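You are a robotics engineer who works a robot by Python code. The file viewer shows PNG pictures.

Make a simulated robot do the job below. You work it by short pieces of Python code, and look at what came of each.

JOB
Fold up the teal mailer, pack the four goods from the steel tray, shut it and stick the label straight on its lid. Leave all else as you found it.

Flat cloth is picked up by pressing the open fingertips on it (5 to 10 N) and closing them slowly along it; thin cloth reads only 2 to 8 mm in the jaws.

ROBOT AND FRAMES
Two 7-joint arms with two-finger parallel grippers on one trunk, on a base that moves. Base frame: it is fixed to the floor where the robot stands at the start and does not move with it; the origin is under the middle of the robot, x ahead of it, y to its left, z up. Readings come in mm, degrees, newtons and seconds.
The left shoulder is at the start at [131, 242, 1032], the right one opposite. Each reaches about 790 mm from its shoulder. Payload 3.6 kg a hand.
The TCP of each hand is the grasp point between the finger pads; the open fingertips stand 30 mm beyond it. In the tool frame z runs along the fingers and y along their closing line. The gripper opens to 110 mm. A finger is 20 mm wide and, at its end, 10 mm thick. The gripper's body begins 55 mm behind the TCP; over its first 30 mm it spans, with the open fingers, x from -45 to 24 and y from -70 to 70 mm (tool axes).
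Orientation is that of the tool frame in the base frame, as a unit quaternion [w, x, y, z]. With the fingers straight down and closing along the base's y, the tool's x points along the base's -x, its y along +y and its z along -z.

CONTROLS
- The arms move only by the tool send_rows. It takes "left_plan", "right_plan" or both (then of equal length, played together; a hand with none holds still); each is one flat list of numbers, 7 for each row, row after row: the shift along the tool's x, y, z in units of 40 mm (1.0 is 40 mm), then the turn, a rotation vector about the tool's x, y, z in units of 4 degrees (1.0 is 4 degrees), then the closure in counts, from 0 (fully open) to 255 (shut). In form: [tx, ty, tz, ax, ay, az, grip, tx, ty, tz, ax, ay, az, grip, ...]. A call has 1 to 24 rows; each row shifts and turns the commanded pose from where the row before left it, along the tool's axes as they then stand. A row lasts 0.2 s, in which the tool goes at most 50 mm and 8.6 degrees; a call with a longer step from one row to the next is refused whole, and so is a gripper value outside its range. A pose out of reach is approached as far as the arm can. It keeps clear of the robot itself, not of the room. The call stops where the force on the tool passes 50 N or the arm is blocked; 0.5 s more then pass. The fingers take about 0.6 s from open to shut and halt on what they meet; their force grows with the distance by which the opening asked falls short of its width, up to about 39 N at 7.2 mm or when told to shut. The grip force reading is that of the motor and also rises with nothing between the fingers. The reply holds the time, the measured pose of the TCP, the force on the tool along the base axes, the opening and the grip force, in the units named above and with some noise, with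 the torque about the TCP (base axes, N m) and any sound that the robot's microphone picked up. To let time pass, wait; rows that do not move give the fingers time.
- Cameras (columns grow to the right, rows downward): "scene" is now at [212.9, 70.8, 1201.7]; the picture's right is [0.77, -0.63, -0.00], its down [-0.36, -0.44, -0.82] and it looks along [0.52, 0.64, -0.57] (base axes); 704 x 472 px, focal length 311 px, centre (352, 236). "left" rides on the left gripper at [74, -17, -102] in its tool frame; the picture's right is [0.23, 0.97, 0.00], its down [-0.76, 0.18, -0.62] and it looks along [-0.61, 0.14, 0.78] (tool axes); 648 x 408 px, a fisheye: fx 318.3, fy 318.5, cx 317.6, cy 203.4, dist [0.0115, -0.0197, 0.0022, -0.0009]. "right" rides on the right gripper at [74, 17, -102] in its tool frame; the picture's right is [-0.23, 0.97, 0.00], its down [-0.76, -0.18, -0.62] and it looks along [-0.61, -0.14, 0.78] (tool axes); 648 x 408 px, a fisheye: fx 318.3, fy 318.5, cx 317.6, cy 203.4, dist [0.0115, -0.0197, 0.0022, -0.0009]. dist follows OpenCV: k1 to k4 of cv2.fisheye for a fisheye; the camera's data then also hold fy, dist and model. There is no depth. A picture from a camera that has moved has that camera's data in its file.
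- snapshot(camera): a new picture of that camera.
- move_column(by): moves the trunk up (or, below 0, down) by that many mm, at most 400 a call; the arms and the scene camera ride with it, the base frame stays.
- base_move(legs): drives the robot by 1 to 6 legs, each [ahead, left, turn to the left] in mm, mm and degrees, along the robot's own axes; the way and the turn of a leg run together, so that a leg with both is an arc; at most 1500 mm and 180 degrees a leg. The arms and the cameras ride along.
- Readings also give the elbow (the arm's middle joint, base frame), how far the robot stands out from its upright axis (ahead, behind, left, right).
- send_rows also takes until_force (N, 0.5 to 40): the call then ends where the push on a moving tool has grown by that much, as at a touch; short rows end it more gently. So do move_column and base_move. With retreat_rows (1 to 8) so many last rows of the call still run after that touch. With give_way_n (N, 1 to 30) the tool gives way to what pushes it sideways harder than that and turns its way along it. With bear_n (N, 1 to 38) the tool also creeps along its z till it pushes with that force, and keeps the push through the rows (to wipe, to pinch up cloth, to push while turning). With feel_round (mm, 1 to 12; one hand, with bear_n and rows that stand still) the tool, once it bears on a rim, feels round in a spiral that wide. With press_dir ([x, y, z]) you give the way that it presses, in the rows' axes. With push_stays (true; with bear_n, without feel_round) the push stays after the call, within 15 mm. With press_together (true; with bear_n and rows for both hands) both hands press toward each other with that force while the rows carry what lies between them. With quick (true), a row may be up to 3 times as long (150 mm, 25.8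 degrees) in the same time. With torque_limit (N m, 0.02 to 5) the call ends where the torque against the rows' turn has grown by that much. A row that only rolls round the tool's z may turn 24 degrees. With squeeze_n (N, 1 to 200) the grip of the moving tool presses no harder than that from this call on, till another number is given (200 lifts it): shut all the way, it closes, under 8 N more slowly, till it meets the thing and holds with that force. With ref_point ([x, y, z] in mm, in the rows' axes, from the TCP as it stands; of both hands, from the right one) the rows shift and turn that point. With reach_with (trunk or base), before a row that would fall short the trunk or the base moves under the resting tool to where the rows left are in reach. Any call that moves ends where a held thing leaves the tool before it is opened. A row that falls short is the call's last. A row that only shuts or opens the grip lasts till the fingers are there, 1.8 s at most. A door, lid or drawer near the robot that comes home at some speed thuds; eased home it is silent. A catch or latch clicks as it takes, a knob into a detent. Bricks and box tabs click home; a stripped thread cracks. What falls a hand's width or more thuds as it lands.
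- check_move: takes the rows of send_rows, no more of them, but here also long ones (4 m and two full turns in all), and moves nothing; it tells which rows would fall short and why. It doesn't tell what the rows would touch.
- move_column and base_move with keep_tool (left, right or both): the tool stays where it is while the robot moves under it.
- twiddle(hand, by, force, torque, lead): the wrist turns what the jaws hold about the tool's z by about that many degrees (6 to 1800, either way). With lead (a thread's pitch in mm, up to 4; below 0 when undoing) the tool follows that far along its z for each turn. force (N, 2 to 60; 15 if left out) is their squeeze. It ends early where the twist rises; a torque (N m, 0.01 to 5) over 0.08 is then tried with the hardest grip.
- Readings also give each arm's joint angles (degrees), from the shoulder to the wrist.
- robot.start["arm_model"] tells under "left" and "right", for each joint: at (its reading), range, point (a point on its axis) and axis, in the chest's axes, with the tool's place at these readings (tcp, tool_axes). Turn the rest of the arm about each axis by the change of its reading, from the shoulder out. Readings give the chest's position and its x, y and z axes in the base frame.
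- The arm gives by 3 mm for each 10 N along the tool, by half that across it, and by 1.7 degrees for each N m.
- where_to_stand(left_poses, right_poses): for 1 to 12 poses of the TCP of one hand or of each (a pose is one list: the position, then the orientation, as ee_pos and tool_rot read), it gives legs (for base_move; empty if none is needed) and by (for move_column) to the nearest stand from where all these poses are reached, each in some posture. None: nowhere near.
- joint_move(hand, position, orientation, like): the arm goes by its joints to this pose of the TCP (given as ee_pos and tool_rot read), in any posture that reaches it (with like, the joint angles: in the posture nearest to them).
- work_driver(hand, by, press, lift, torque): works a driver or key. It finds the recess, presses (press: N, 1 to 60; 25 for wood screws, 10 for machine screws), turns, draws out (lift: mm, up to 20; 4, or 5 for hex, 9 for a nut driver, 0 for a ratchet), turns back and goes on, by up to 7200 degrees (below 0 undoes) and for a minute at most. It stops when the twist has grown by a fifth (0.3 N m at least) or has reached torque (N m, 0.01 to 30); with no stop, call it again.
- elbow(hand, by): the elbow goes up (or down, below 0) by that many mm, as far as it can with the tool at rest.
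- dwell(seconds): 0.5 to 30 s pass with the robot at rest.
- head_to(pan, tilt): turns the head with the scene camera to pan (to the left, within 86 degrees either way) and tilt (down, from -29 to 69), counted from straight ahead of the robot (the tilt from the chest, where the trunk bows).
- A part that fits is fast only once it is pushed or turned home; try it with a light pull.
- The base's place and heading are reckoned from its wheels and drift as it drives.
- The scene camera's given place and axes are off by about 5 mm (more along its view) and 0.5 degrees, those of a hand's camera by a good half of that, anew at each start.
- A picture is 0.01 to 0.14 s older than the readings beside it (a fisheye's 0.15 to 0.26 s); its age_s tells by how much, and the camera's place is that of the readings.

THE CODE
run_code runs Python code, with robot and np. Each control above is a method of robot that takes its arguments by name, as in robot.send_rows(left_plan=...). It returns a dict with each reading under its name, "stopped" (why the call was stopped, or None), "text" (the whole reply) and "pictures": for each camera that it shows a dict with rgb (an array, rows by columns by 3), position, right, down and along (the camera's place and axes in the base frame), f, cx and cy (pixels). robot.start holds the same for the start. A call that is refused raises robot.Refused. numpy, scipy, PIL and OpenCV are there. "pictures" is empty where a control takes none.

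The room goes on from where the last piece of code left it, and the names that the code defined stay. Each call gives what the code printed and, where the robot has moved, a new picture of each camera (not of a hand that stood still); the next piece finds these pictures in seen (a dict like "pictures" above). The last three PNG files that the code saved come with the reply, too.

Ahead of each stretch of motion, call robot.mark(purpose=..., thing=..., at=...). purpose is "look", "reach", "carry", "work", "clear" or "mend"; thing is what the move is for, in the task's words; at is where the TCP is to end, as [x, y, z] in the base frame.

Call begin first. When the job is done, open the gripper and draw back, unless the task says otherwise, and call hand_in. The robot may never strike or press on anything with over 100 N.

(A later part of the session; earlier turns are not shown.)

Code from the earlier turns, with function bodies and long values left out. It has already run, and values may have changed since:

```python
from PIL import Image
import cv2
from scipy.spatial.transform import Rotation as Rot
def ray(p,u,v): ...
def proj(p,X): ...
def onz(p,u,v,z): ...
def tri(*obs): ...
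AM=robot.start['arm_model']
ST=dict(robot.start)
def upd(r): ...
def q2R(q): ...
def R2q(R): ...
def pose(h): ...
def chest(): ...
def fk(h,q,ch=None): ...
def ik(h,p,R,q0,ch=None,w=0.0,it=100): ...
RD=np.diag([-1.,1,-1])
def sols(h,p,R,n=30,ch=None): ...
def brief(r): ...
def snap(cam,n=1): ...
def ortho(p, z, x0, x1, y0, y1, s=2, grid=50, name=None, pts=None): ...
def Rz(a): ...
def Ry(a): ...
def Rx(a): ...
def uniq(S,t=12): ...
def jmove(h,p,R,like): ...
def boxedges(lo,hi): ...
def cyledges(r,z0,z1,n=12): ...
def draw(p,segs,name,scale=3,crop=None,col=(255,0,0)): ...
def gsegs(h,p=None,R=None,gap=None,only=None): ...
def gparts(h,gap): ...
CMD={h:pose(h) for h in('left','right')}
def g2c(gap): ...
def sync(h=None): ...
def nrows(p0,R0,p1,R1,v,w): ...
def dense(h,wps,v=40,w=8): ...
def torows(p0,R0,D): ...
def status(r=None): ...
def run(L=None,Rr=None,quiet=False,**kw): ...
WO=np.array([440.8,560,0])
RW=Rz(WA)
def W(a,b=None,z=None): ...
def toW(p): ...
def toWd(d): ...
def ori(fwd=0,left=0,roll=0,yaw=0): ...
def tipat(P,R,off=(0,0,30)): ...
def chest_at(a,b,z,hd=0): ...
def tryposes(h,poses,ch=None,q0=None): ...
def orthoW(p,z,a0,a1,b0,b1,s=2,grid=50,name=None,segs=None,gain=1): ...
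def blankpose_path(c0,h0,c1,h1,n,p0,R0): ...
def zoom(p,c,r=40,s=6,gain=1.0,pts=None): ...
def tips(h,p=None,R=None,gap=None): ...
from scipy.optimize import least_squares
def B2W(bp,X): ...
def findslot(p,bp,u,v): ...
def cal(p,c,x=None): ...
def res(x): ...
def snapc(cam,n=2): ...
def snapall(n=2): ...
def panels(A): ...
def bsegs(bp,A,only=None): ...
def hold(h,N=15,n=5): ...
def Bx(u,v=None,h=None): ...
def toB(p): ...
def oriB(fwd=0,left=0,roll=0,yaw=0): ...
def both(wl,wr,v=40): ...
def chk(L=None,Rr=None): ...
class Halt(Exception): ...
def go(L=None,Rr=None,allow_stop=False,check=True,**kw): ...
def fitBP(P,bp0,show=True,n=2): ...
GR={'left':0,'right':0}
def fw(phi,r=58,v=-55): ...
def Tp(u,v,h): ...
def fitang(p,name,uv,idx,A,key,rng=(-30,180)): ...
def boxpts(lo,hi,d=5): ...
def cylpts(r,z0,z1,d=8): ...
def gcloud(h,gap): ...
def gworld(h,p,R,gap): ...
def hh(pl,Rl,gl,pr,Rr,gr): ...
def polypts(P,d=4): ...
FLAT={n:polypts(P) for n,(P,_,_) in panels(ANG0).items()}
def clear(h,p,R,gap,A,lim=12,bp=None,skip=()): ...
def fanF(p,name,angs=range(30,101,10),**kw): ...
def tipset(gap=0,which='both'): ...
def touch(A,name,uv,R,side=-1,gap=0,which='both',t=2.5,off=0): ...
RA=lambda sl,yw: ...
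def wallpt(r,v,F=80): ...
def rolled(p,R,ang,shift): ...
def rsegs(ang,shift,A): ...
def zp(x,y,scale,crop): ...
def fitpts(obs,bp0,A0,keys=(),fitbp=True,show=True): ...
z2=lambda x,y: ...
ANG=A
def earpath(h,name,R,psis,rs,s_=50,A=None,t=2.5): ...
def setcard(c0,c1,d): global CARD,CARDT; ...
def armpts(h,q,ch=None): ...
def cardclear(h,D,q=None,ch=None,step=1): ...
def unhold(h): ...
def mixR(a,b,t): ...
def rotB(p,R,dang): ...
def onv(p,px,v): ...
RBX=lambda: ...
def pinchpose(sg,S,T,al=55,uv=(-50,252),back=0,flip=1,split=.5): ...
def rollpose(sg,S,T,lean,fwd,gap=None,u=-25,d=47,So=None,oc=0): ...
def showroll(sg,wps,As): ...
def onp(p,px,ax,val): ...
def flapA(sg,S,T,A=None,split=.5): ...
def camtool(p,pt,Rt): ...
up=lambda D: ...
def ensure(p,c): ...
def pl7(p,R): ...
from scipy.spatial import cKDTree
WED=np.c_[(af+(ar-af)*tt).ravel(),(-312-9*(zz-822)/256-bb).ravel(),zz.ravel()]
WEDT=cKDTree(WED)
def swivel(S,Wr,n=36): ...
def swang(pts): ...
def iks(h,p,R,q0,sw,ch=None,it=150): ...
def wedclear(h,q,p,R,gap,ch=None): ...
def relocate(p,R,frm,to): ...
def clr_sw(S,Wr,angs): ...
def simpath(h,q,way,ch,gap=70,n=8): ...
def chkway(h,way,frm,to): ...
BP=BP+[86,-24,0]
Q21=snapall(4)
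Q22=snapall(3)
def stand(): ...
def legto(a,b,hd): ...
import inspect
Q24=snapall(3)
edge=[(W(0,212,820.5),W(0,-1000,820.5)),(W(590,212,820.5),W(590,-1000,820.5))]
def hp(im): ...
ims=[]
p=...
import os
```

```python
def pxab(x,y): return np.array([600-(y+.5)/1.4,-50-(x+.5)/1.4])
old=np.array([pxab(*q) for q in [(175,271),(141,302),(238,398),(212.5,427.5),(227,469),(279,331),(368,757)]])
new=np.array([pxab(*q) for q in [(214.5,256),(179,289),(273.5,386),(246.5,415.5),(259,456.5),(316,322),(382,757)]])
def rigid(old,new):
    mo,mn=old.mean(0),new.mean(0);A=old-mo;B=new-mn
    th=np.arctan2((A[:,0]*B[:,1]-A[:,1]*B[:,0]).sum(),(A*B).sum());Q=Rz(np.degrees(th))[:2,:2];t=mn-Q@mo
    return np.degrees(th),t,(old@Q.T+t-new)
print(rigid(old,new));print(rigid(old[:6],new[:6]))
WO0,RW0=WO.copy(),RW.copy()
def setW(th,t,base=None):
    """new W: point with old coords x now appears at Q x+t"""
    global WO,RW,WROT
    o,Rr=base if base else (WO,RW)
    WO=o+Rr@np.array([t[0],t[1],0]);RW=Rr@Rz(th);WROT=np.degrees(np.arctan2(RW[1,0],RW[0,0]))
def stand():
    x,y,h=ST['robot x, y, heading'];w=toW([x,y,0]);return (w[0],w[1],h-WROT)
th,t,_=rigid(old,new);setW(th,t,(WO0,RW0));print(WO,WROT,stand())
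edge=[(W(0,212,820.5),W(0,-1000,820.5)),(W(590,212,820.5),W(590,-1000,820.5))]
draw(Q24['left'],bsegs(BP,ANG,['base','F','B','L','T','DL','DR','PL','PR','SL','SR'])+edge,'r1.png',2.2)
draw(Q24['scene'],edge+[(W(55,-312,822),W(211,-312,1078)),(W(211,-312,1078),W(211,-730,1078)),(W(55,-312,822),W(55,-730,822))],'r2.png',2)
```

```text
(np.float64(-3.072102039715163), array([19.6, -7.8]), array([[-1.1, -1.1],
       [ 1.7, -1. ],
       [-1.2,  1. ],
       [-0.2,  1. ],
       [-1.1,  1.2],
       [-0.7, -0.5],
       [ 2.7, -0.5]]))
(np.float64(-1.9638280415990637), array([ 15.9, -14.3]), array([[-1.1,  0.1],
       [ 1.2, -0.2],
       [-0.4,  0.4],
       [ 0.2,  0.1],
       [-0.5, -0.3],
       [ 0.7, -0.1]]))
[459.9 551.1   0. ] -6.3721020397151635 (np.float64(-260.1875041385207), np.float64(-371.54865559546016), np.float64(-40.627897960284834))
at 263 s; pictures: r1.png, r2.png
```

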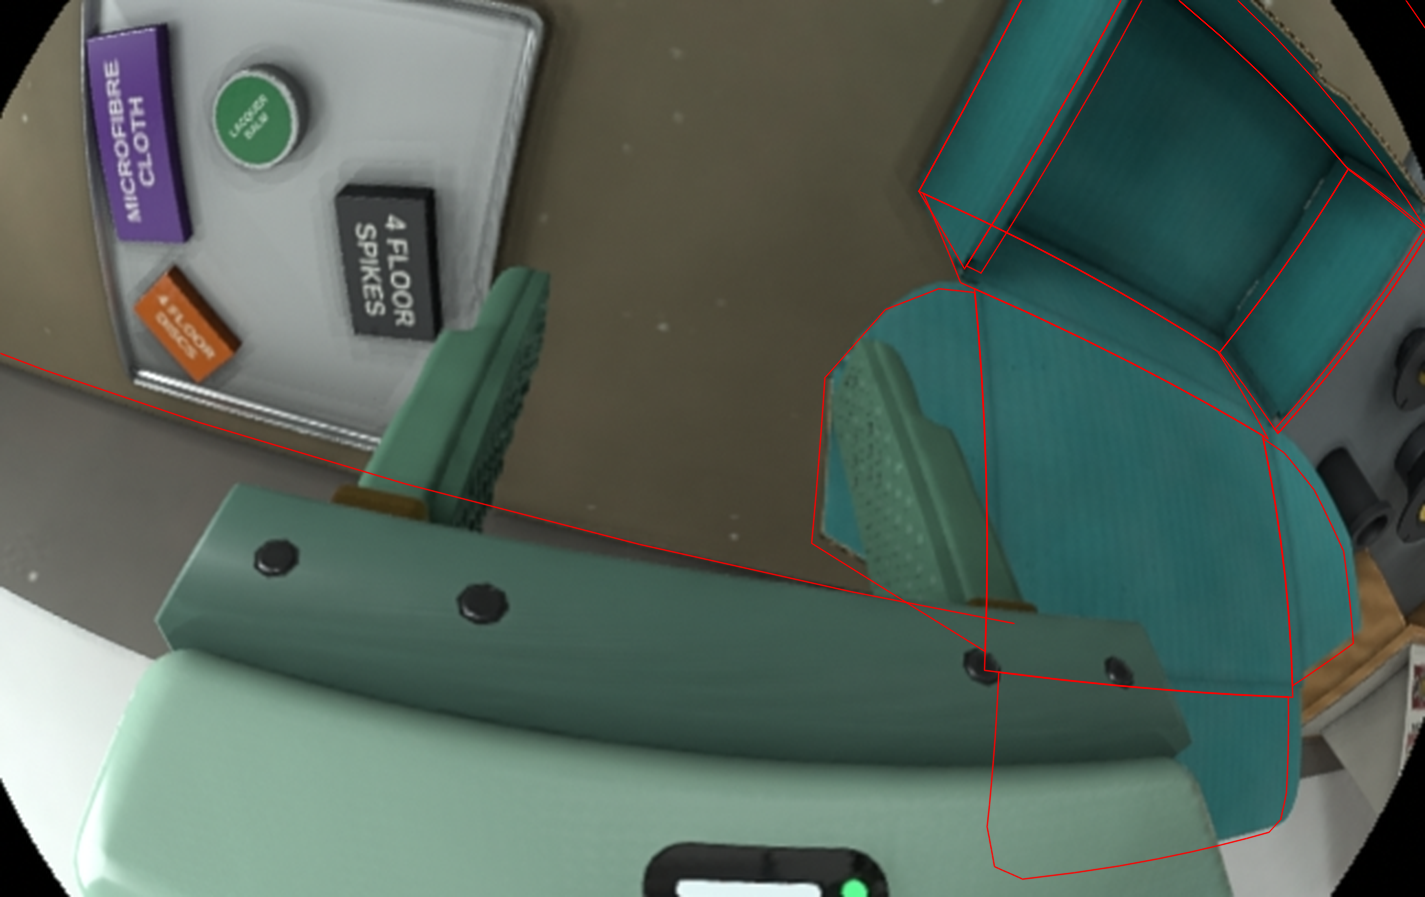

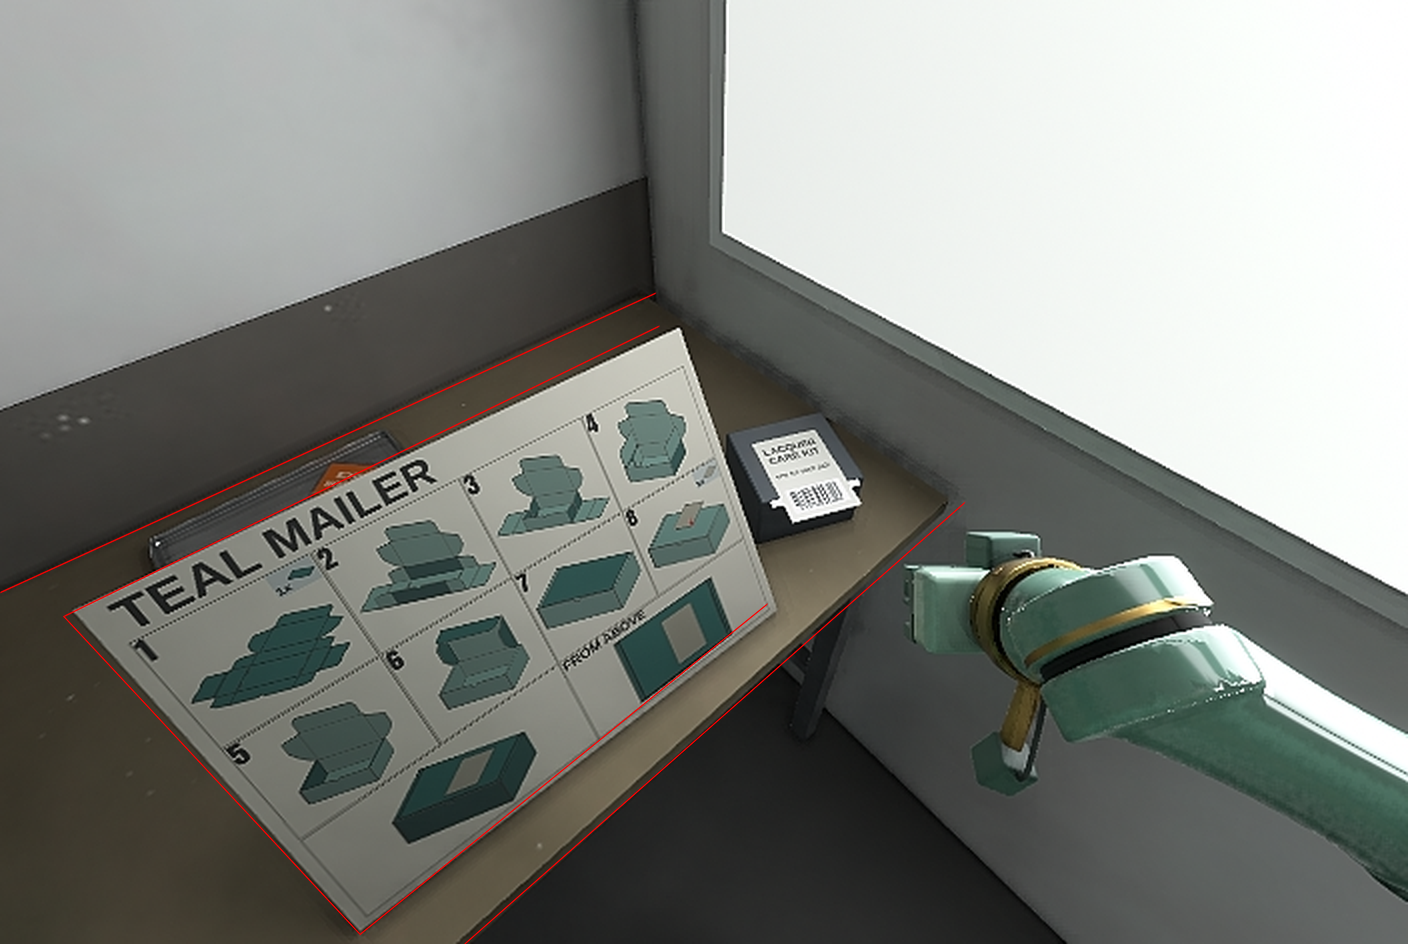

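```python
th,t,_=rigid(old[:6],new[:6]);setW(th,t,(WO0,RW0));print(WO,WROT,stand())
edge=[(W(0,212,820.5),W(0,-1000,820.5)),(W(590,212,820.5),W(590,-1000,820.5))]
draw(Q24['left'],bsegs(BP,ANG,['base','F','B','L','T','DL','DR','PL','PR','SL','SR'])+edge,'r1.png',2.2)
draw(Q24['scene'],edge+[(W(55,-312,822),W(211,-312,1078)),(W(211,-312,1078),W(211,-730,1078)),(W(55,-312,822),W(55,-730,822))],'r2.png',2)
orthoW(Q24['left'],840,250,570,-560,-250,s=3.2,name='r3.png',gain=1.2)
print(toW(Q24['left']['position']))
status()
```

```text
[455.8 544.9   0. ] -5.263828041599064 (np.float64(-263.8152986076256), np.float64(-359.8780367933539), np.float64(-41.73617195840094))
[ 199.1 -216.4 1132.2]
  left W [ 281.8 -192.3 1040.7] F [0.5 0.3 0.4] gap 66.2 gf 0.1 err [0. 0. 0.] 0.0 q [ -32   68   49  125  124 -132  113]
  right W [ -97.5 -761.2  985.7] F [ 0.3 -0.1 -0.2] gap 35.9 gf 0.1 err [0. 0. 0.] 0.0 q [  29   43  -48  144   57 -125  105]
at 263 s; pictures: r1.png, r2.png, r3.png
```

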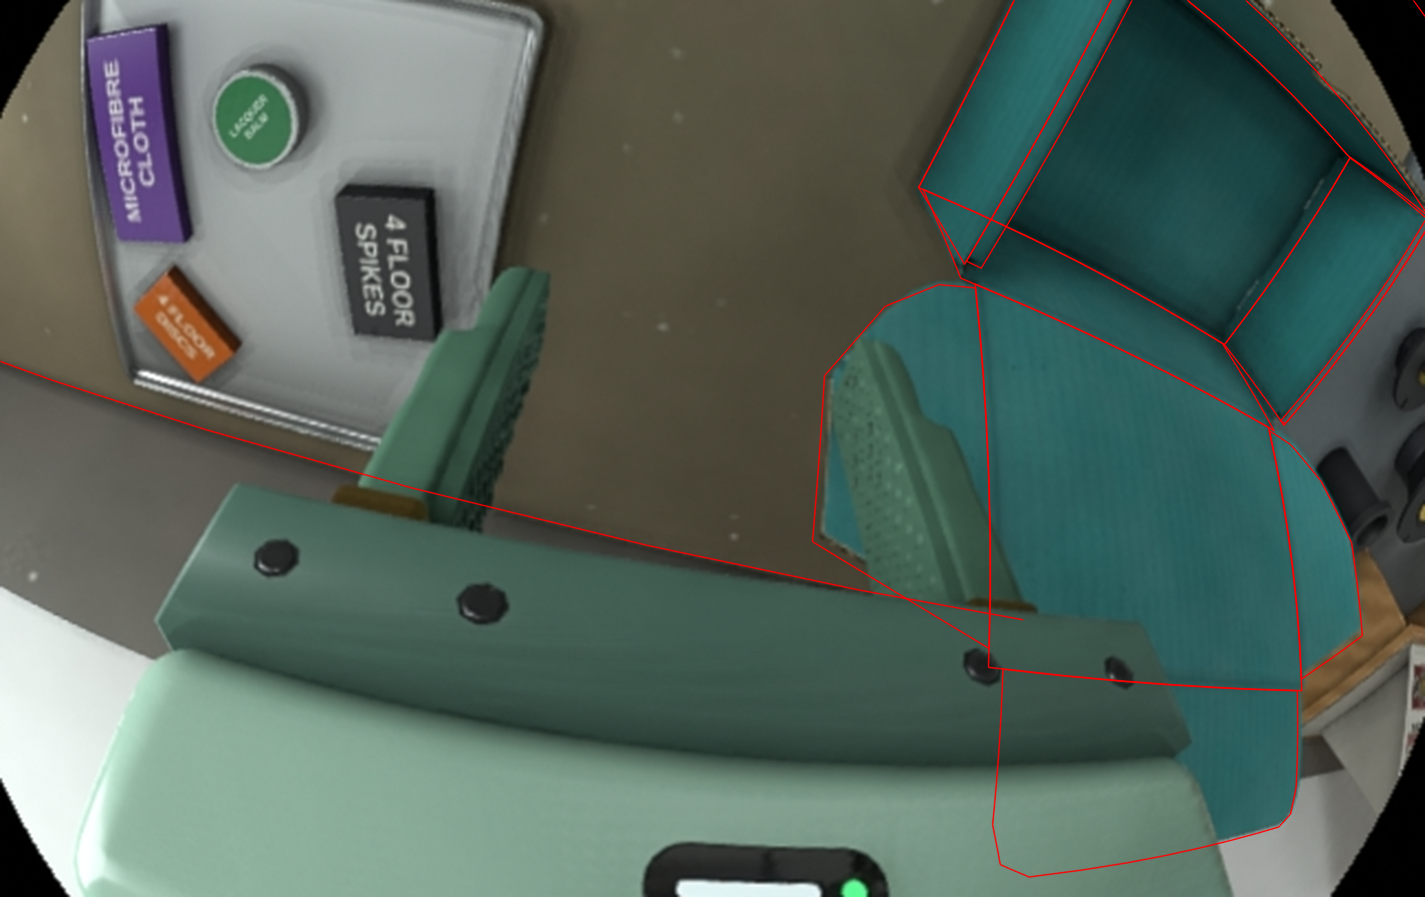

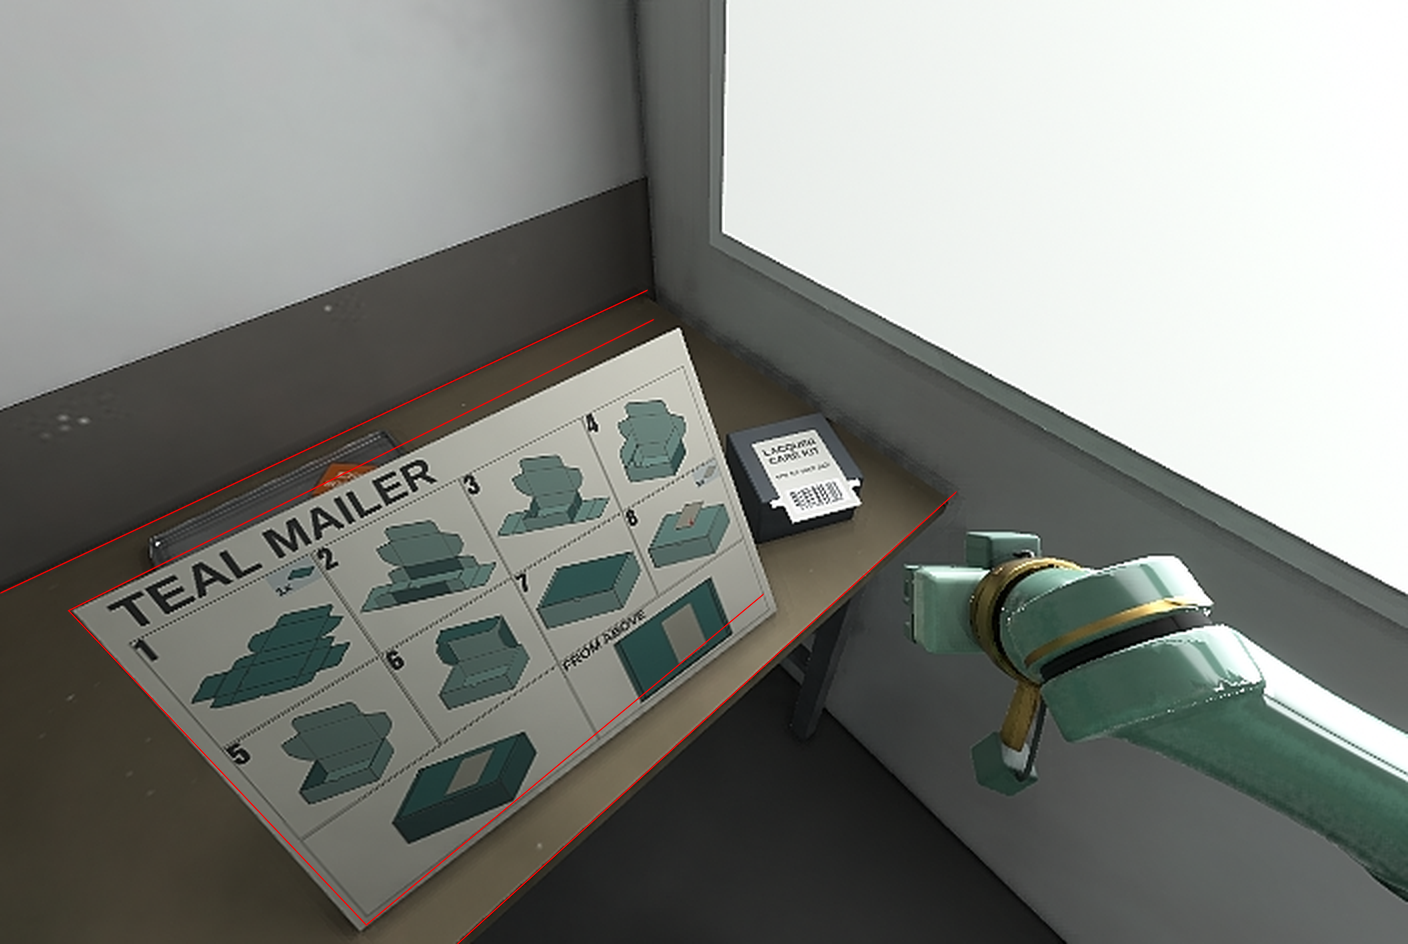

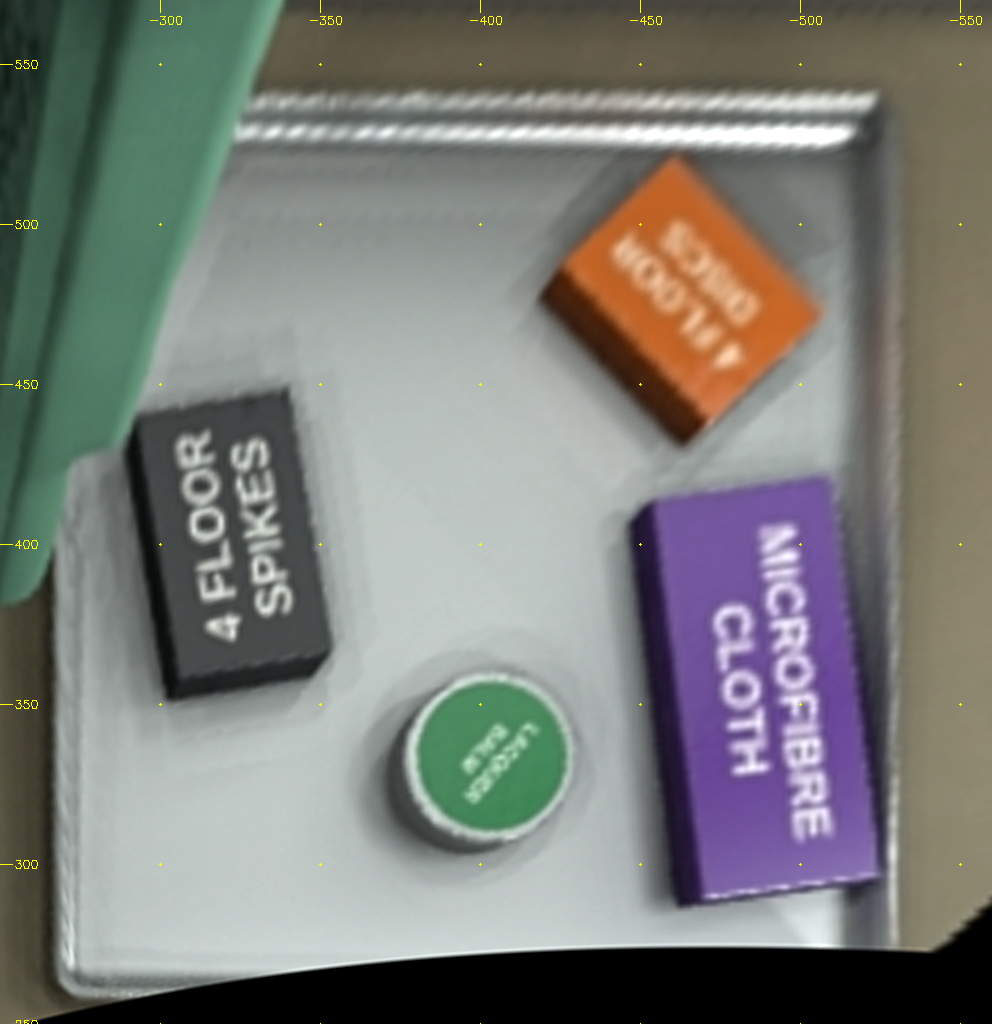

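```python
def rebase(p,fr):
    o,Rr=fr;Q=RW@Rr.T;q=dict(p);q['position']=WO+Q@(np.array(p['position'])-o)
    for k in('right','down','along'): q[k]=Q@np.array(p[k])
    return q
F0=(WO0,RW0);F1=(WO.copy(),RW.copy())
V1=rebase(Q22['scene'],F0);V2=rebase(Q21['right'],F0);V3=Q24['left']
for v in(V1,V2,V3):print(toW(v['position']),proj(v,[W(404,-322,836),W(336,-405,836),W(482,-467,836),W(362,-497,836)]).round())
Image.fromarray(zoom(V3,(110,100),100,6,1.2)).save('g1.png')
c=proj(V2,W(380,-400,836))[0];Image.fromarray(zoom(V2,c,90,6,1.3)).save('g2.png')
c=proj(V1,W(400,-380,836))[0];Image.fromarray(zoom(V1,c,55,10,1.3)).save('g3.png')
```

```text
[-263.1   -5.8 1386.2] [[467. 189.]
 [505. 206.]
 [510. 172.]
 [537. 199.]]
[103.5 -62.4 914.7] [[146. 282.]
 [ 64. 273.]
 [111. 297.]
 [ 44. 280.]]
[ 199.1 -216.4 1132.2] [[177. 122.]
 [115.  55.]
 [ 83. 150.]
 [ 57.  67.]]
at 263 s; pictures: g1.png, g2.png, g3.png
```

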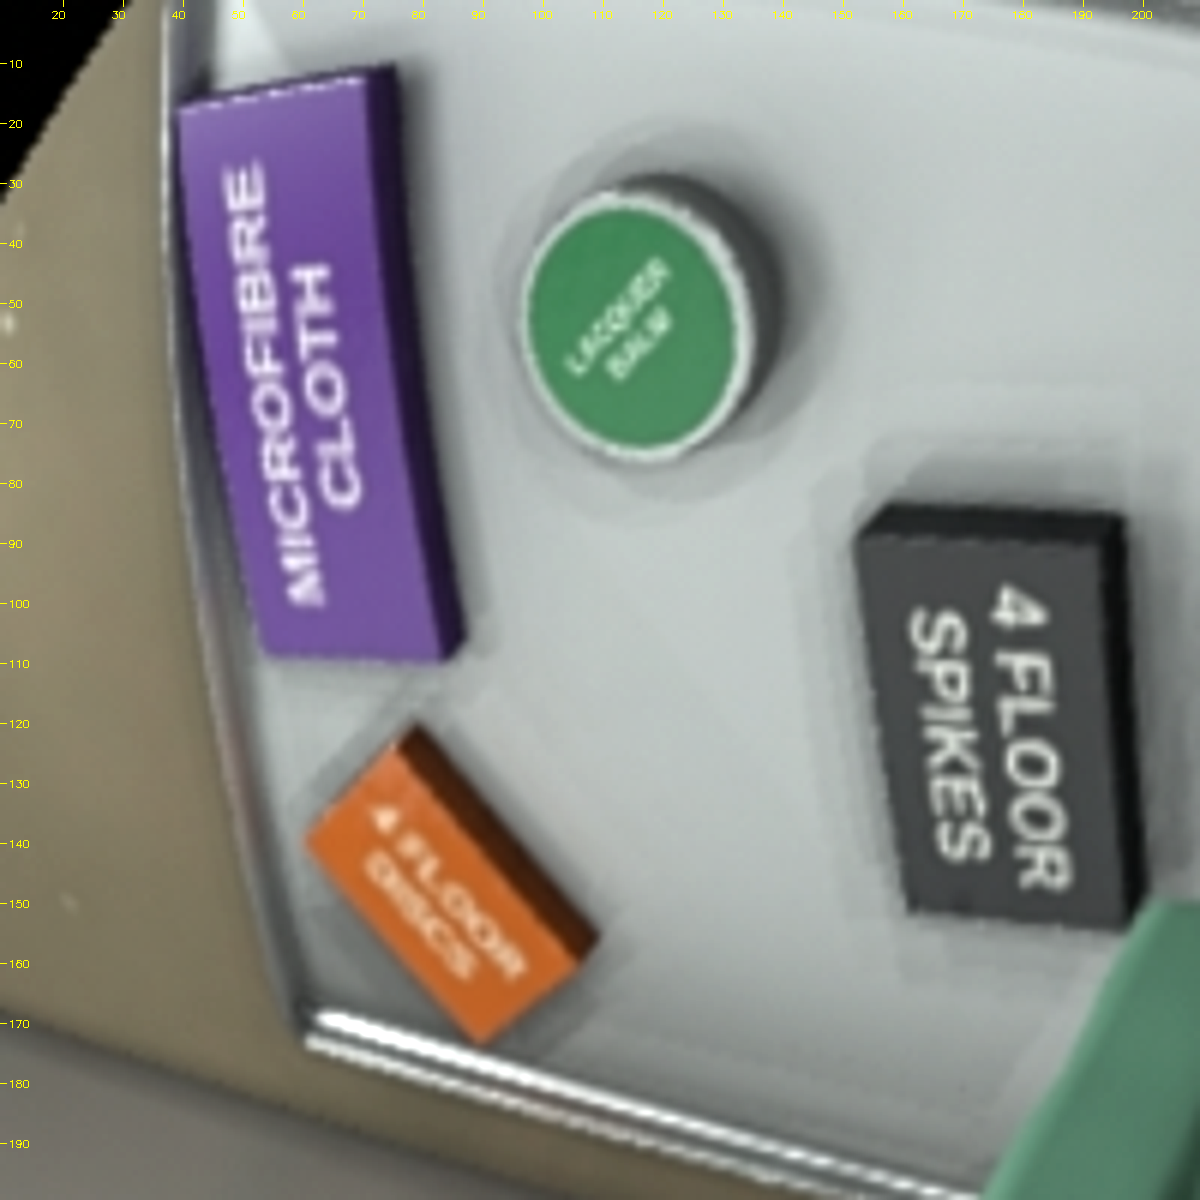

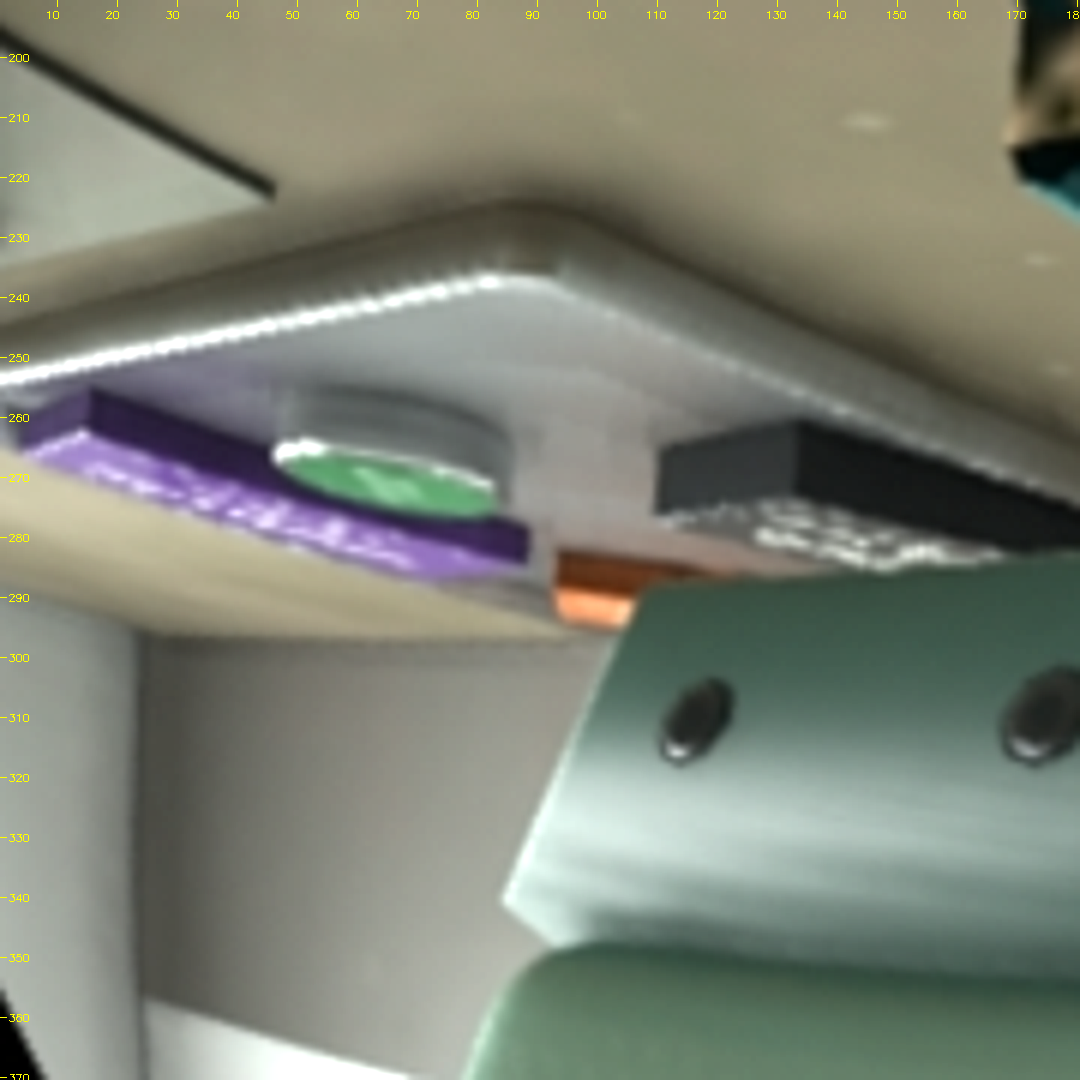

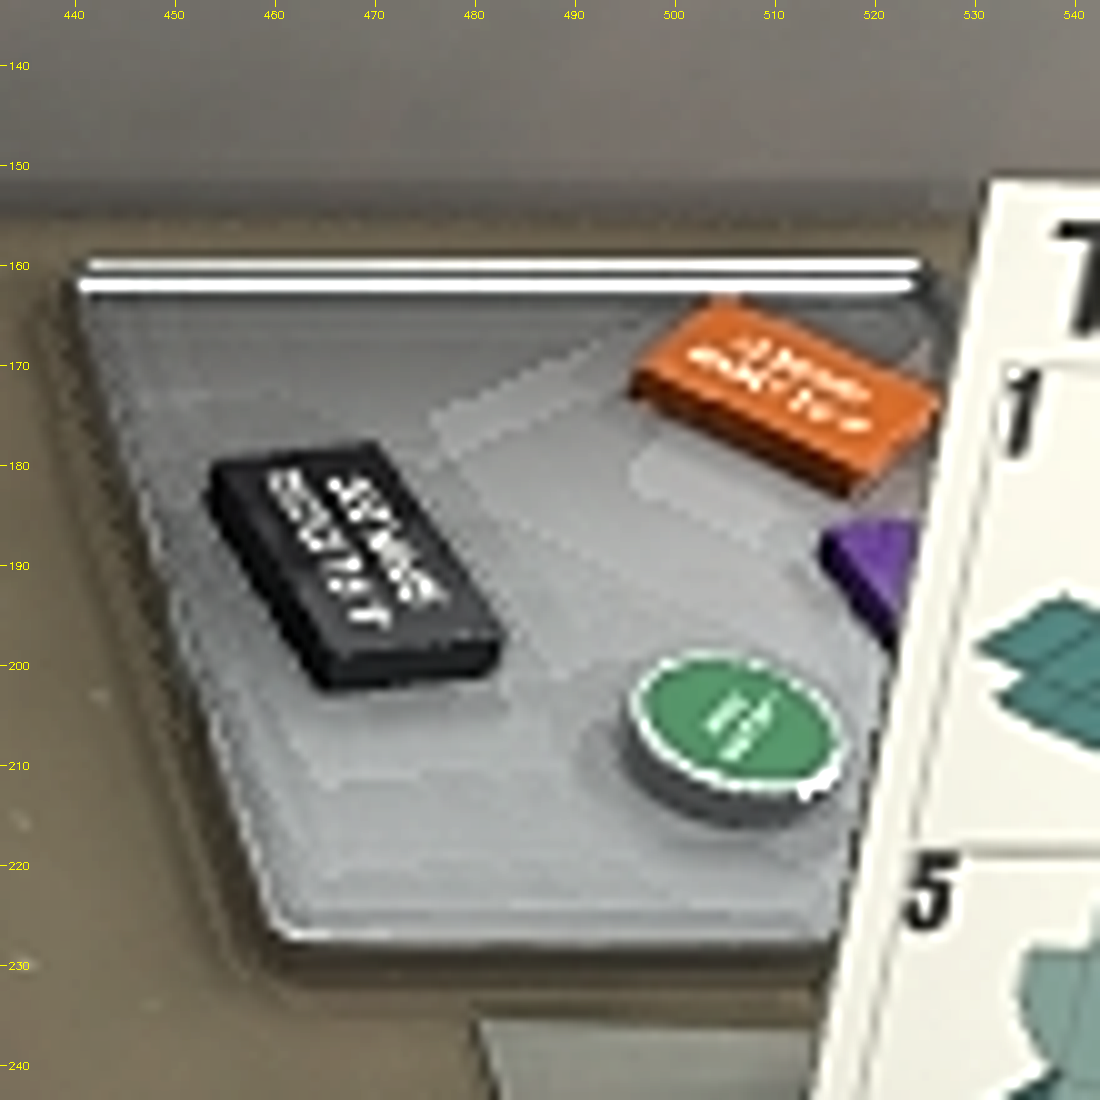

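```python
c2=proj(V2,W(380,-400,836))[0];o2=(int(c2[0]-90),int(c2[1]-90));c1=proj(V1,W(400,-380,836))[0];o1=(int(c1[0]-55),int(c1[1]-55))
z3=lambda x,y:(V3,zp(x,y,6,(10,0)),1.);z2=lambda x,y:(V2,zp(x,y,6,o2),.4);z1=lambda x,y:(V1,zp(x,y,10,o1),.6)
def cub(x,c): # x=a,b,hd,L,Wd,zb,ht ; c=(far,left,top)
    q=Rz(x[2])@np.array([c[0]*x[3]/2,c[1]*x[4]/2,0]);return W(x[0]+q[0],x[1]+q[1],x[5]+c[2]*x[6])
def fitcub(x0,obs,zb=None):
    def f(x):
        o=[(proj(p,cub(x,c))[0]-q)*w for c,(p,q,w) in obs];return np.r_[np.concatenate(o),[] if zb is None else [(x[5]-zb)*3]]
    S=least_squares(f,x0);print(S.x.round(1),np.abs(f(S.x)).max().round(1));return S.x
OB={'black':([404,-322,8,88,48,823,14],[((-1,-1,1),z3(856,540)),((-1,1,1),z3(1098,543)),((1,-1,1),z3(907,912)),((1,1,1),z3(1127,932)),((-1,-1,0),z3(890,503)),((-1,1,0),z3(1126,514)),
   ((-1,1,0),z2(800,421)),((-1,1,1),z2(797,500)),((-1,-1,0),z2(658,452)),((-1,-1,1),z2(656,522))]),
 'purple':([362,-497,6,125,57,823,10],[((-1,-1,1),z3(178,105)),((-1,1,1),z3(365,73)),((1,1,1),z3(443,663)),((1,-1,1),z3(264,653)),((-1,1,0),z3(397,65)),((1,1,0),z3(466,636)),
   ((-1,1,0),z2(92,388)),((-1,1,1),z2(89,431)),((-1,-1,1),z2(18,450)),((1,1,0),z2(530,526)),((1,1,1),z2(528,563))]),
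 'orange':([482,-467,44,66,50,823,11],[((-1,1,1),z3(395,744)),((-1,-1,1),z3(304,837)),((1,-1,1),z3(482,1046)),((1,1,1),z3(578,961)),((-1,1,0),z3(417,723)),((1,1,0),z3(600,936)),
   ((-1,1,0),z2(557,548)),((-1,1,1),z2(555,586))])}
GD={}
for k,(x0,obs) in OB.items():
    print(k);fitcub(x0,obs);GD[k]=fitcub(x0,[o for o in obs if o[1][0] is V3],823)
# tin
for z in(833,836,839):
    P=np.array([toW(onz(V3,*zp(x,y,6,(10,0)),z)) for x,y in[(520,320),(610,190),(753,340),(645,463),(700,222),(560,425),(545,235),(730,420)]])
    S=least_squares(lambda x:np.hypot(P[:,0]-x[0],P[:,1]-x[1])-x[2],[336,-405,27]);print(z,S.x.round(1),np.abs(S.fun).max().round(1))
X,e=tri((V3,*zp(636,326,6,(10,0))),(V2,*zp(388,480,6,o2)),(V1,*zp(736,722,10,o1)));print(toW(X),e)
X,e=tri((V2,*zp(510,275,6,o2)),(V1,*zp(285,938,10,o1)));print('tray corner',toW(X),e)
```

```text
black
[ 406.  -324.1    9.6   83.8   48.7  821.4   15. ] 1.1
[ 404.7 -323.6    9.7   83.6   48.4  823.    15.1] 0.8
purple
[ 360.  -498.1    7.   129.4   57.4  820.5    9.9] 1.2
[ 358.3 -495.9    7.1  128.6   56.7  823.    10. ] 0.6
orange
[ 490.7 -476.3   43.7   70.2   50.6  817.6   10. ] 0.9
[ 485.6 -471.9   43.8   69.2   49.8  823.     9.8] 0.9
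833 [ 336.8 -407.4   27.1] 0.5
836 [ 335.5 -405.5   26.8] 0.5
839 [ 334.1 -403.6   26.5] 0.5
[ 337.7 -407.2  832.7] [1.6, 1.5, 1.4]
tray corner [ 263.7 -273.3  831.5] [0.7, 0.7]
at 263 s; pictures: none, as the robot has not moved
```

```python
print(AM['left']['range']);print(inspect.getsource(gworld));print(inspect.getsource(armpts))
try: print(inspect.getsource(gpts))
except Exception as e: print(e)
ch=chest();q0=np.array(ST['left_joint angles'],float);print(toW(fk('left',q0)[2]).round() if False else [toW(x).round() for x in fk('left',q0)[2]],swang(fk('left',q0)[2]))
def tp(a,b,z,yaw,fwd=0,left=0):
    R=ori(fwd=fwd,left=left,yaw=yaw);return tipat(W(a,b,z),R),R
for nm,a,b,yaw in[('black',405,-324,9.7),('tin',337,-407,0),('tin',337,-407,-45),('tin',337,-407,-80),('orange',486,-472,-46),('orange',486,-472,44),('purple',399,-492,7),('boxR',250,-28,0),('boxM',190,35,0),('boxL',250,100,0),('boxL',180,100,0)]:
    p,R=tp(a,b,824,yaw);o=[]
    for sw in(45,70,90,110,130):
        q,e=iks('left',p,R,q0,sw,ch);o.append('%d:%s c%d%s'%(sw,q.round().astype(int),wedclear('left',q,p,R,70,ch)[0],' e%.0f'%e if e>2 else ''))
    print(nm,yaw,'\n   '+'\n   '.join(o))
```

```text
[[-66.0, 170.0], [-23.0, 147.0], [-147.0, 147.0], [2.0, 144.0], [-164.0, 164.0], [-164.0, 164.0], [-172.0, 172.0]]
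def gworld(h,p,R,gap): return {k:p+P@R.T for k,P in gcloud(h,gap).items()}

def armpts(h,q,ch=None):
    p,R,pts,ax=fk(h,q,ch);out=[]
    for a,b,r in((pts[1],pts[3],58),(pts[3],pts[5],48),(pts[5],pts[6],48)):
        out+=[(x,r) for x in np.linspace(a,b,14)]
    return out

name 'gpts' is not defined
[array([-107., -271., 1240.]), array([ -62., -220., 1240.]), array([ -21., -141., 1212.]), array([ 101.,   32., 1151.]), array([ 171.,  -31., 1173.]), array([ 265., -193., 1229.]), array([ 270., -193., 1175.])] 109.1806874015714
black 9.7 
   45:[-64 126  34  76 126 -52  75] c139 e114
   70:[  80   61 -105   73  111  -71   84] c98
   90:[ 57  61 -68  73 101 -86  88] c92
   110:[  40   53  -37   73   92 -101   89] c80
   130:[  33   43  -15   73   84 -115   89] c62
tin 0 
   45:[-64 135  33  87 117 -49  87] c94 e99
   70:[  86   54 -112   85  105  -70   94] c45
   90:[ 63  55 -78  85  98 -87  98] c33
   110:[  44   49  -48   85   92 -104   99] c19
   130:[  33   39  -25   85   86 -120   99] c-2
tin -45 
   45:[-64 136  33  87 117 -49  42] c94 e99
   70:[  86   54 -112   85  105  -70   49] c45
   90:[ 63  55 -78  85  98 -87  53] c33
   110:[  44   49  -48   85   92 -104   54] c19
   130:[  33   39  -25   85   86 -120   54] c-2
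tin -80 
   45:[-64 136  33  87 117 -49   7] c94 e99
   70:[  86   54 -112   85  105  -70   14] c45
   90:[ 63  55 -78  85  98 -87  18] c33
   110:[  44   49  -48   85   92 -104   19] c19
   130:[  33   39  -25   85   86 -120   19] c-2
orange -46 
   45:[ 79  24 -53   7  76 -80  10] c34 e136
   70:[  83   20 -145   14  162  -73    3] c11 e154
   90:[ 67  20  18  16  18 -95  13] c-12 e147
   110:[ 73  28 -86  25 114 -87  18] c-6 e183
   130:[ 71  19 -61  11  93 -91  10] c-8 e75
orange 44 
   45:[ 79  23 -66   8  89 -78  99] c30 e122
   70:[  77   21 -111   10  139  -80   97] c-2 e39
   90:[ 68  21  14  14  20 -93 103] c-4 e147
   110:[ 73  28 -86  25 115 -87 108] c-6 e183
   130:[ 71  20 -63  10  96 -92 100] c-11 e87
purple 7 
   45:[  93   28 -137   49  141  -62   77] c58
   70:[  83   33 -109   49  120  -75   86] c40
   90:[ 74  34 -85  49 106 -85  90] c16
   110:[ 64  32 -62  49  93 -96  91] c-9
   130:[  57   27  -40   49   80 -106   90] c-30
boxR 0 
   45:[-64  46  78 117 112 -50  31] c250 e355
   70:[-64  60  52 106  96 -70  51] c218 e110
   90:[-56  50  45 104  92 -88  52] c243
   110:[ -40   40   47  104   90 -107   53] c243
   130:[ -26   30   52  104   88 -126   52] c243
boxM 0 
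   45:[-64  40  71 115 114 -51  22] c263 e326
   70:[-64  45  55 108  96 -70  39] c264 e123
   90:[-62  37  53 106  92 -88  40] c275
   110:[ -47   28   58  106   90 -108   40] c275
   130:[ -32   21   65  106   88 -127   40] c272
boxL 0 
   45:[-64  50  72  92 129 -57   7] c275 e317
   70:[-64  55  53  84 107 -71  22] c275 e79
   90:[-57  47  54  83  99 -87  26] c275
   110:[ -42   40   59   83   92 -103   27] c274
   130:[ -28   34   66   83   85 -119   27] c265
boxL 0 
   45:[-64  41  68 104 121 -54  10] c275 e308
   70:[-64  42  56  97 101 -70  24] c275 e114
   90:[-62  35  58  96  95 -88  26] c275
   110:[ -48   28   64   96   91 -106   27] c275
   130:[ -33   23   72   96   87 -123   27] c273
at 263 s; pictures: none, as the robot has not moved
```

```python
for nm,a,b,yaw,fw in[('orange',486,-472,-46,15),('orange',486,-472,-46,22),('orange',486,-472,-46,30),('purple',399,-492,7,0),('purple',399,-492,7,8),('purple',380,-494,7,0),('tin',337,-407,-45,-10),('tin',337,-407,-70,15)]:
    p,R=tp(a,b,824,yaw,fw);o=[]
    for sw in(45,70,90,110):
        q,e=iks('left',p,R,[70,40,-85,60,100,-85,50],sw,ch);o.append('%d:%s c%s%s'%(sw,q.round().astype(int),wedclear('left',q,p,R,70,ch),' e%.0f'%e if e>2 else ''))
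    print(nm,yaw,fw,'\n   '+'\n   '.join(o))
```

```text
orange -46 15 
   45:[  88   32 -134   38  143  -49    4] c(52, 137, 'cam')
   70:[  80   36 -105   38  118  -58   12] c(37, 137, 'cam')
   90:[ 72  36 -82  38 102 -66  15] c(23, 137, 'cam')
   110:[ 65  34 -59  38  86 -74  16] c(7, 137, 'cam')
orange -46 22 
   45:[  91   37 -136   51  132  -34    7] c(64, 125, 'cam')
   70:[  79   42 -106   50  108  -46   17] c(52, 125, 'cam')
   90:[ 68  43 -80  50  93 -57  19] c(40, 125, 'cam')
   110:[ 58  39 -55  50  81 -67  19] c(27, 125, 'cam')
orange -46 30 
   45:[  92   41 -137   60  116  -20   15] c(66, 112, 'cam')
   70:[  78   47 -105   59   94  -35   23] c(58, 112, 'cam')
   90:[ 64  48 -77  59  83 -46  23] c(50, 112, 'cam')
   110:[ 52  43 -51  59  74 -57  20] c(37, 112, 'cam')
purple 7 0 
   45:[  93   28 -137   49  141  -62   77] c(58, 71, 'cam')
   70:[  83   33 -109   49  120  -75   86] c(40, 71, 'cam')
   90:[ 74  34 -85  49 106 -86  89] c(16, 71, 'cam')
   110:[ 64  32 -62  49  93 -96  91] c(-9, 71, 'cam')
purple 7 8 
   45:[  96   29 -139   60  124  -55   90] c(58, 53, 'cam')
   70:[  84   36 -111   60  106  -70   97] c(41, 53, 'cam')
   90:[ 73  37 -86  60  94 -83  99] c(16, 53, 'cam')
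   110:[ 61  35 -62  61  83 -95  99] c(-8, 53, 'cam')
purple 7 0 
   45:[  95   29 -138   57  137  -59   82] c(60, 52, 'cam')
   70:[  84   35 -110   57  117  -73   91] c(42, 52, 'cam')
   90:[ 73  36 -86  57 104 -86  95] c(18, 52, 'cam')
   110:[ 62  34 -62  57  93 -98  97] c(-8, 52, 'cam')
tin -45 -10 
   45:[ 100   39 -142   73  134  -64   35] c(65, 33, 'cam')
   70:[  84   47 -110   73  118  -82   46] c(50, 33, 'cam')
   90:[ 67  49 -81  73 109 -98  51] c(34, 33, 'cam')
   110:[  52   44  -54   73  102 -114   55] c(18, 33, 'cam')
tin -70 15 
   45:[ 108   52 -145   95   99  -28   18] c(47, 34, 'cam') e50
   70:[  82   64 -110   95   91  -51   21] c(40, 34, 'cam')
   90:[ 51  63 -68  95  87 -68  21] c(34, 34, 'cam')
   110:[ 29  54 -35  95  83 -85  19] c(24, 34, 'cam')
at 263 s; pictures: none, as the robot has not moved
```

```python
from scipy.interpolate import CubicSpline,PchipInterpolator
def boxtree(A=None):
    A=A or ANG;X=[];N=[]
    for n,(_,Rp,tp_) in panels(A).items():
        if n=='base' or n[0]=='E':continue
        P=B2W(BP,FLAT[n]@Rp.T+tp_);X.append(P);N+=[n]*len(P)
    return cKDTree(np.vstack(X)),N
BT,BN=boxtree()
def spl(h,wps,v=40,w=8,start=None,minrows=1):
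    """wps: (a,b,ztip,yaw,fwd,left,gap); smooth path of the finger tip; start: same tuple"""
    K=np.array([start]+list(wps),float);d=np.maximum(np.linalg.norm(np.diff(K[:,:3],axis=0),axis=1)/v,np.linalg.norm(np.diff(K[:,3:6],axis=0),axis=1)/w)+1e-3
    s=np.r_[0,np.cumsum(d)];f=PchipInterpolator(s,K,axis=0);ss=np.linspace(0,s[-1],600);Y=f(ss)
    PS=[tp(y[0],y[1],y[2],y[3],y[4],y[5]) for y in Y]
    dd=np.r_[0,np.cumsum([max(np.linalg.norm(b[0]-a[0])/v,np.degrees(Rot.from_matrix(a[1].T@b[1]).magnitude())/w) for a,b in zip(PS[:-1],PS[1:])])]
    n=max(minrows,int(np.ceil(dd[-1])));out=[]
    for t in np.linspace(0,dd[-1],n+1)[1:]:
        y=f(np.interp(t,dd,ss));p,R=tp(*y[:6]);out.append((p,R,g2c(y[6])))
    return out
def key(h,p=None,R=None,gap=None):
    if p is None:p,R=CMD[h]
    M=RW.T@R@RD.T;yaw,fw,lf=Rot.from_matrix(M).as_euler('ZYX',degrees=True);t=toW(p+R[:,2]*30)
    return (t[0],t[1],t[2],yaw,-fw,lf,110*(1-GR[h]/255) if gap is None else gap)
def pathclear(h,D,item=None,gap=None,q=None,show=True):
    q=np.array(ST[h+'_joint angles'],float) if q is None else q;o=[]
    for p,R,g in D:
        G=gworld(h,p,R,gap if gap else 110*(1-g/255))
        if item is not None:G['item']=p+item@R.T
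        db=min((lambda r:(r[0].min(),k,BN[r[1][r[0].argmin()]]))(BT.query(v)) for k,v in G.items())
        dw=min((WEDT.query((v-WO)@RW)[0].min(),k) for k,v in G.items())
        q,e=ik(h,p,R,q);da=wedclear(h,q,p,R,60)[0]
        o.append('%s box %.0f %s/%s card %.0f %s arm %d sw %.0f%s'%(toW(p+R[:,2]*30).round().astype(int),*db,*dw,da,swang(fk(h,q)[2]),' e%.0f'%e if e>1.5 else ''))
    if show:print('\n'.join(o))
    return q
def itempts(p,R,a,b,hd,L,Wd,ht,zb=822):
    X=boxpts([-L/2,-Wd/2,0],[L/2,Wd/2,ht],5)@Rz(hd).T+[a,b,zb];return (X@RW.T+WO-p)@R
def Bab(u,v): w=toW(Bx(u,v,0));return w[0],w[1]
k0=key('left');print(np.round(k0,1))
kA=(405,-324,875,-80.3,10,0,104)
D1=spl('left',[(350,-275,965,-35,8,0,90),kA],start=k0,v=42);q=pathclear('left',D1)
kG=(405,-324,826,-80.3,10,0,84);pG,RG=tp(*kG[:6]);IT=itempts(pG,RG,405,-324,9.7,84,48,15)
a_,b_=Bab(44,-46)
D2=spl('left',[(395,-315,870,-76,10,0,84),(310,-245,925,-45,10,0,84),(243,-140,935,-12,10,0,84),(a_-8,b_,925,0,10,0,84),(a_,b_,870,0,10,0,84),(a_,b_,828,0,10,0,84)],start=kG,v=42);print();q=pathclear('left',D2,IT,q=q)
```

```text
[ 284.4 -192.  1010.8    5.5    5.     0.1   66. ]
[ 298 -211 1004] box 34 f+/DR card 78 body arm 111 sw 107
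[ 312 -229  997] box 41 f+/DR card 73 body arm 103 sw 105
[ 324 -245  988] box 49 f+/DR card 71 body arm 97 sw 102
[ 336 -260  978] box 62 f+/DR card 73 body arm 94 sw 97
[ 348 -273  967] box 79 f+/DR card 76 body arm 95 sw 96
[ 359 -284  955] box 89 body/DR card 81 body arm 98 sw 102
[ 369 -294  942] box 89 cam/DR card 85 f- arm 103 sw 107
[ 379 -303  927] box 73 cam/DR card 88 f- arm 108 sw 111
[ 388 -312  911] box 65 cam/DR card 92 f- arm 104 sw 115
[ 397 -319  894] box 66 cam/DR card 96 f- arm 101 sw 118
[ 405 -324  875] box 67 cam/DR card 101 f- arm 99 sw 121

[ 397 -317  865] box 59 cam/DR card 101 f- arm 98 sw 120
[ 377 -301  892] box 46 cam/DR card 85 f- arm 103 sw 114
[ 355 -284  907] box 54 cam/DR card 68 f- arm 94 sw 107
[ 333 -267  918] box 64 body/DR card 56 f- arm 82 sw 100
[ 313 -248  924] box 44 body/DR card 51 f- arm 77 sw 99
[ 294 -228  928] box 32 f+/DR card 53 f- arm 79 sw 102
[ 275 -208  931] box 22 f+/DR card 61 f- arm 86 sw 104
[ 258 -186  933] box 25 f+/DR card 77 f- arm 101 sw 106
[ 245 -157  935] box 24 item/DR card 104 f- arm 125 sw 107
[ 243 -116  935] box 29 item/DR card 144 f- arm 162 sw 109
[243 -75 933] box 29 item/IR card 185 f- arm 201 sw 111
[244 -35 930] box 26 item/PR card 225 f- arm 240 sw 112
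[247 -11 909] box 17 f-/IR card 247 f- arm 261 sw 114
[252 -11 869] box 11 f-/IR card 246 f- arm 260 sw 117
[252 -11 828] box 8 item/B card 245 f- arm 258 sw 120
at 263 s; pictures: none, as the robot has not moved
```

```python
robot.mark(purpose='reach',thing='black box of floor spikes',at=[float(a) for a in pG])
r=go(D1)
Q25=snapc('left',2)
def sw(h='left'): return swang(fk(h,ST[h+'_joint angles'])[2])
print(sw(),toW(ST['left_elbow']) if 'left_elbow' in ST else list(ST))
def gsegs(x):
    S=[]
    for t in(0,1):
        C=[cub(x,(f,l,t)) for f,l in((-1,-1),(-1,1),(1,1),(1,-1))];S+=[(C[i],C[(i+1)%4]) for i in range(4)]
    return S
def fsegs(p,R,gap):
    S=[]
    for s in(1,-1):
        C=[p+R@np.array([x,s*y,30]) for x,y in((-10,gap/2),(10,gap/2),(10,gap/2+10),(-10,gap/2+10))];S+=[(C[i],C[(i+1)%4]) for i in range(4)]
    return S
draw(Q25,sum([gsegs(GD[k]) for k in GD],[])+fsegs(pG,RG,104)+fsegs(*pose('left'),104),'p1.png',2.2)
```

```text
t=265.6 stopped: None | left joints allow a turn about the tool's z of: [170.0, -170.0] ; stops so far: 1
  left W [ 403.1 -316.7  904.5] F [-0.3 -0.8  0.2] gap 104.0 gf 0.0 err [-1.   2.2 -0. ] 0.4 q [  28   53  -14   83   95 -108   -1]
  right W [ -97.  -761.8  986.1] F [ 0.5 -0.4 -0.1] gap 35.9 gf 0.0 err [ 0.5 -0.6  0.4] 0.1 q [  29   43  -48  144   57 -124  105]
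121.92472809443507 [ 175.6 -102.4 1073.1]
at 266 s; pictures: scene, left, p1.png
```

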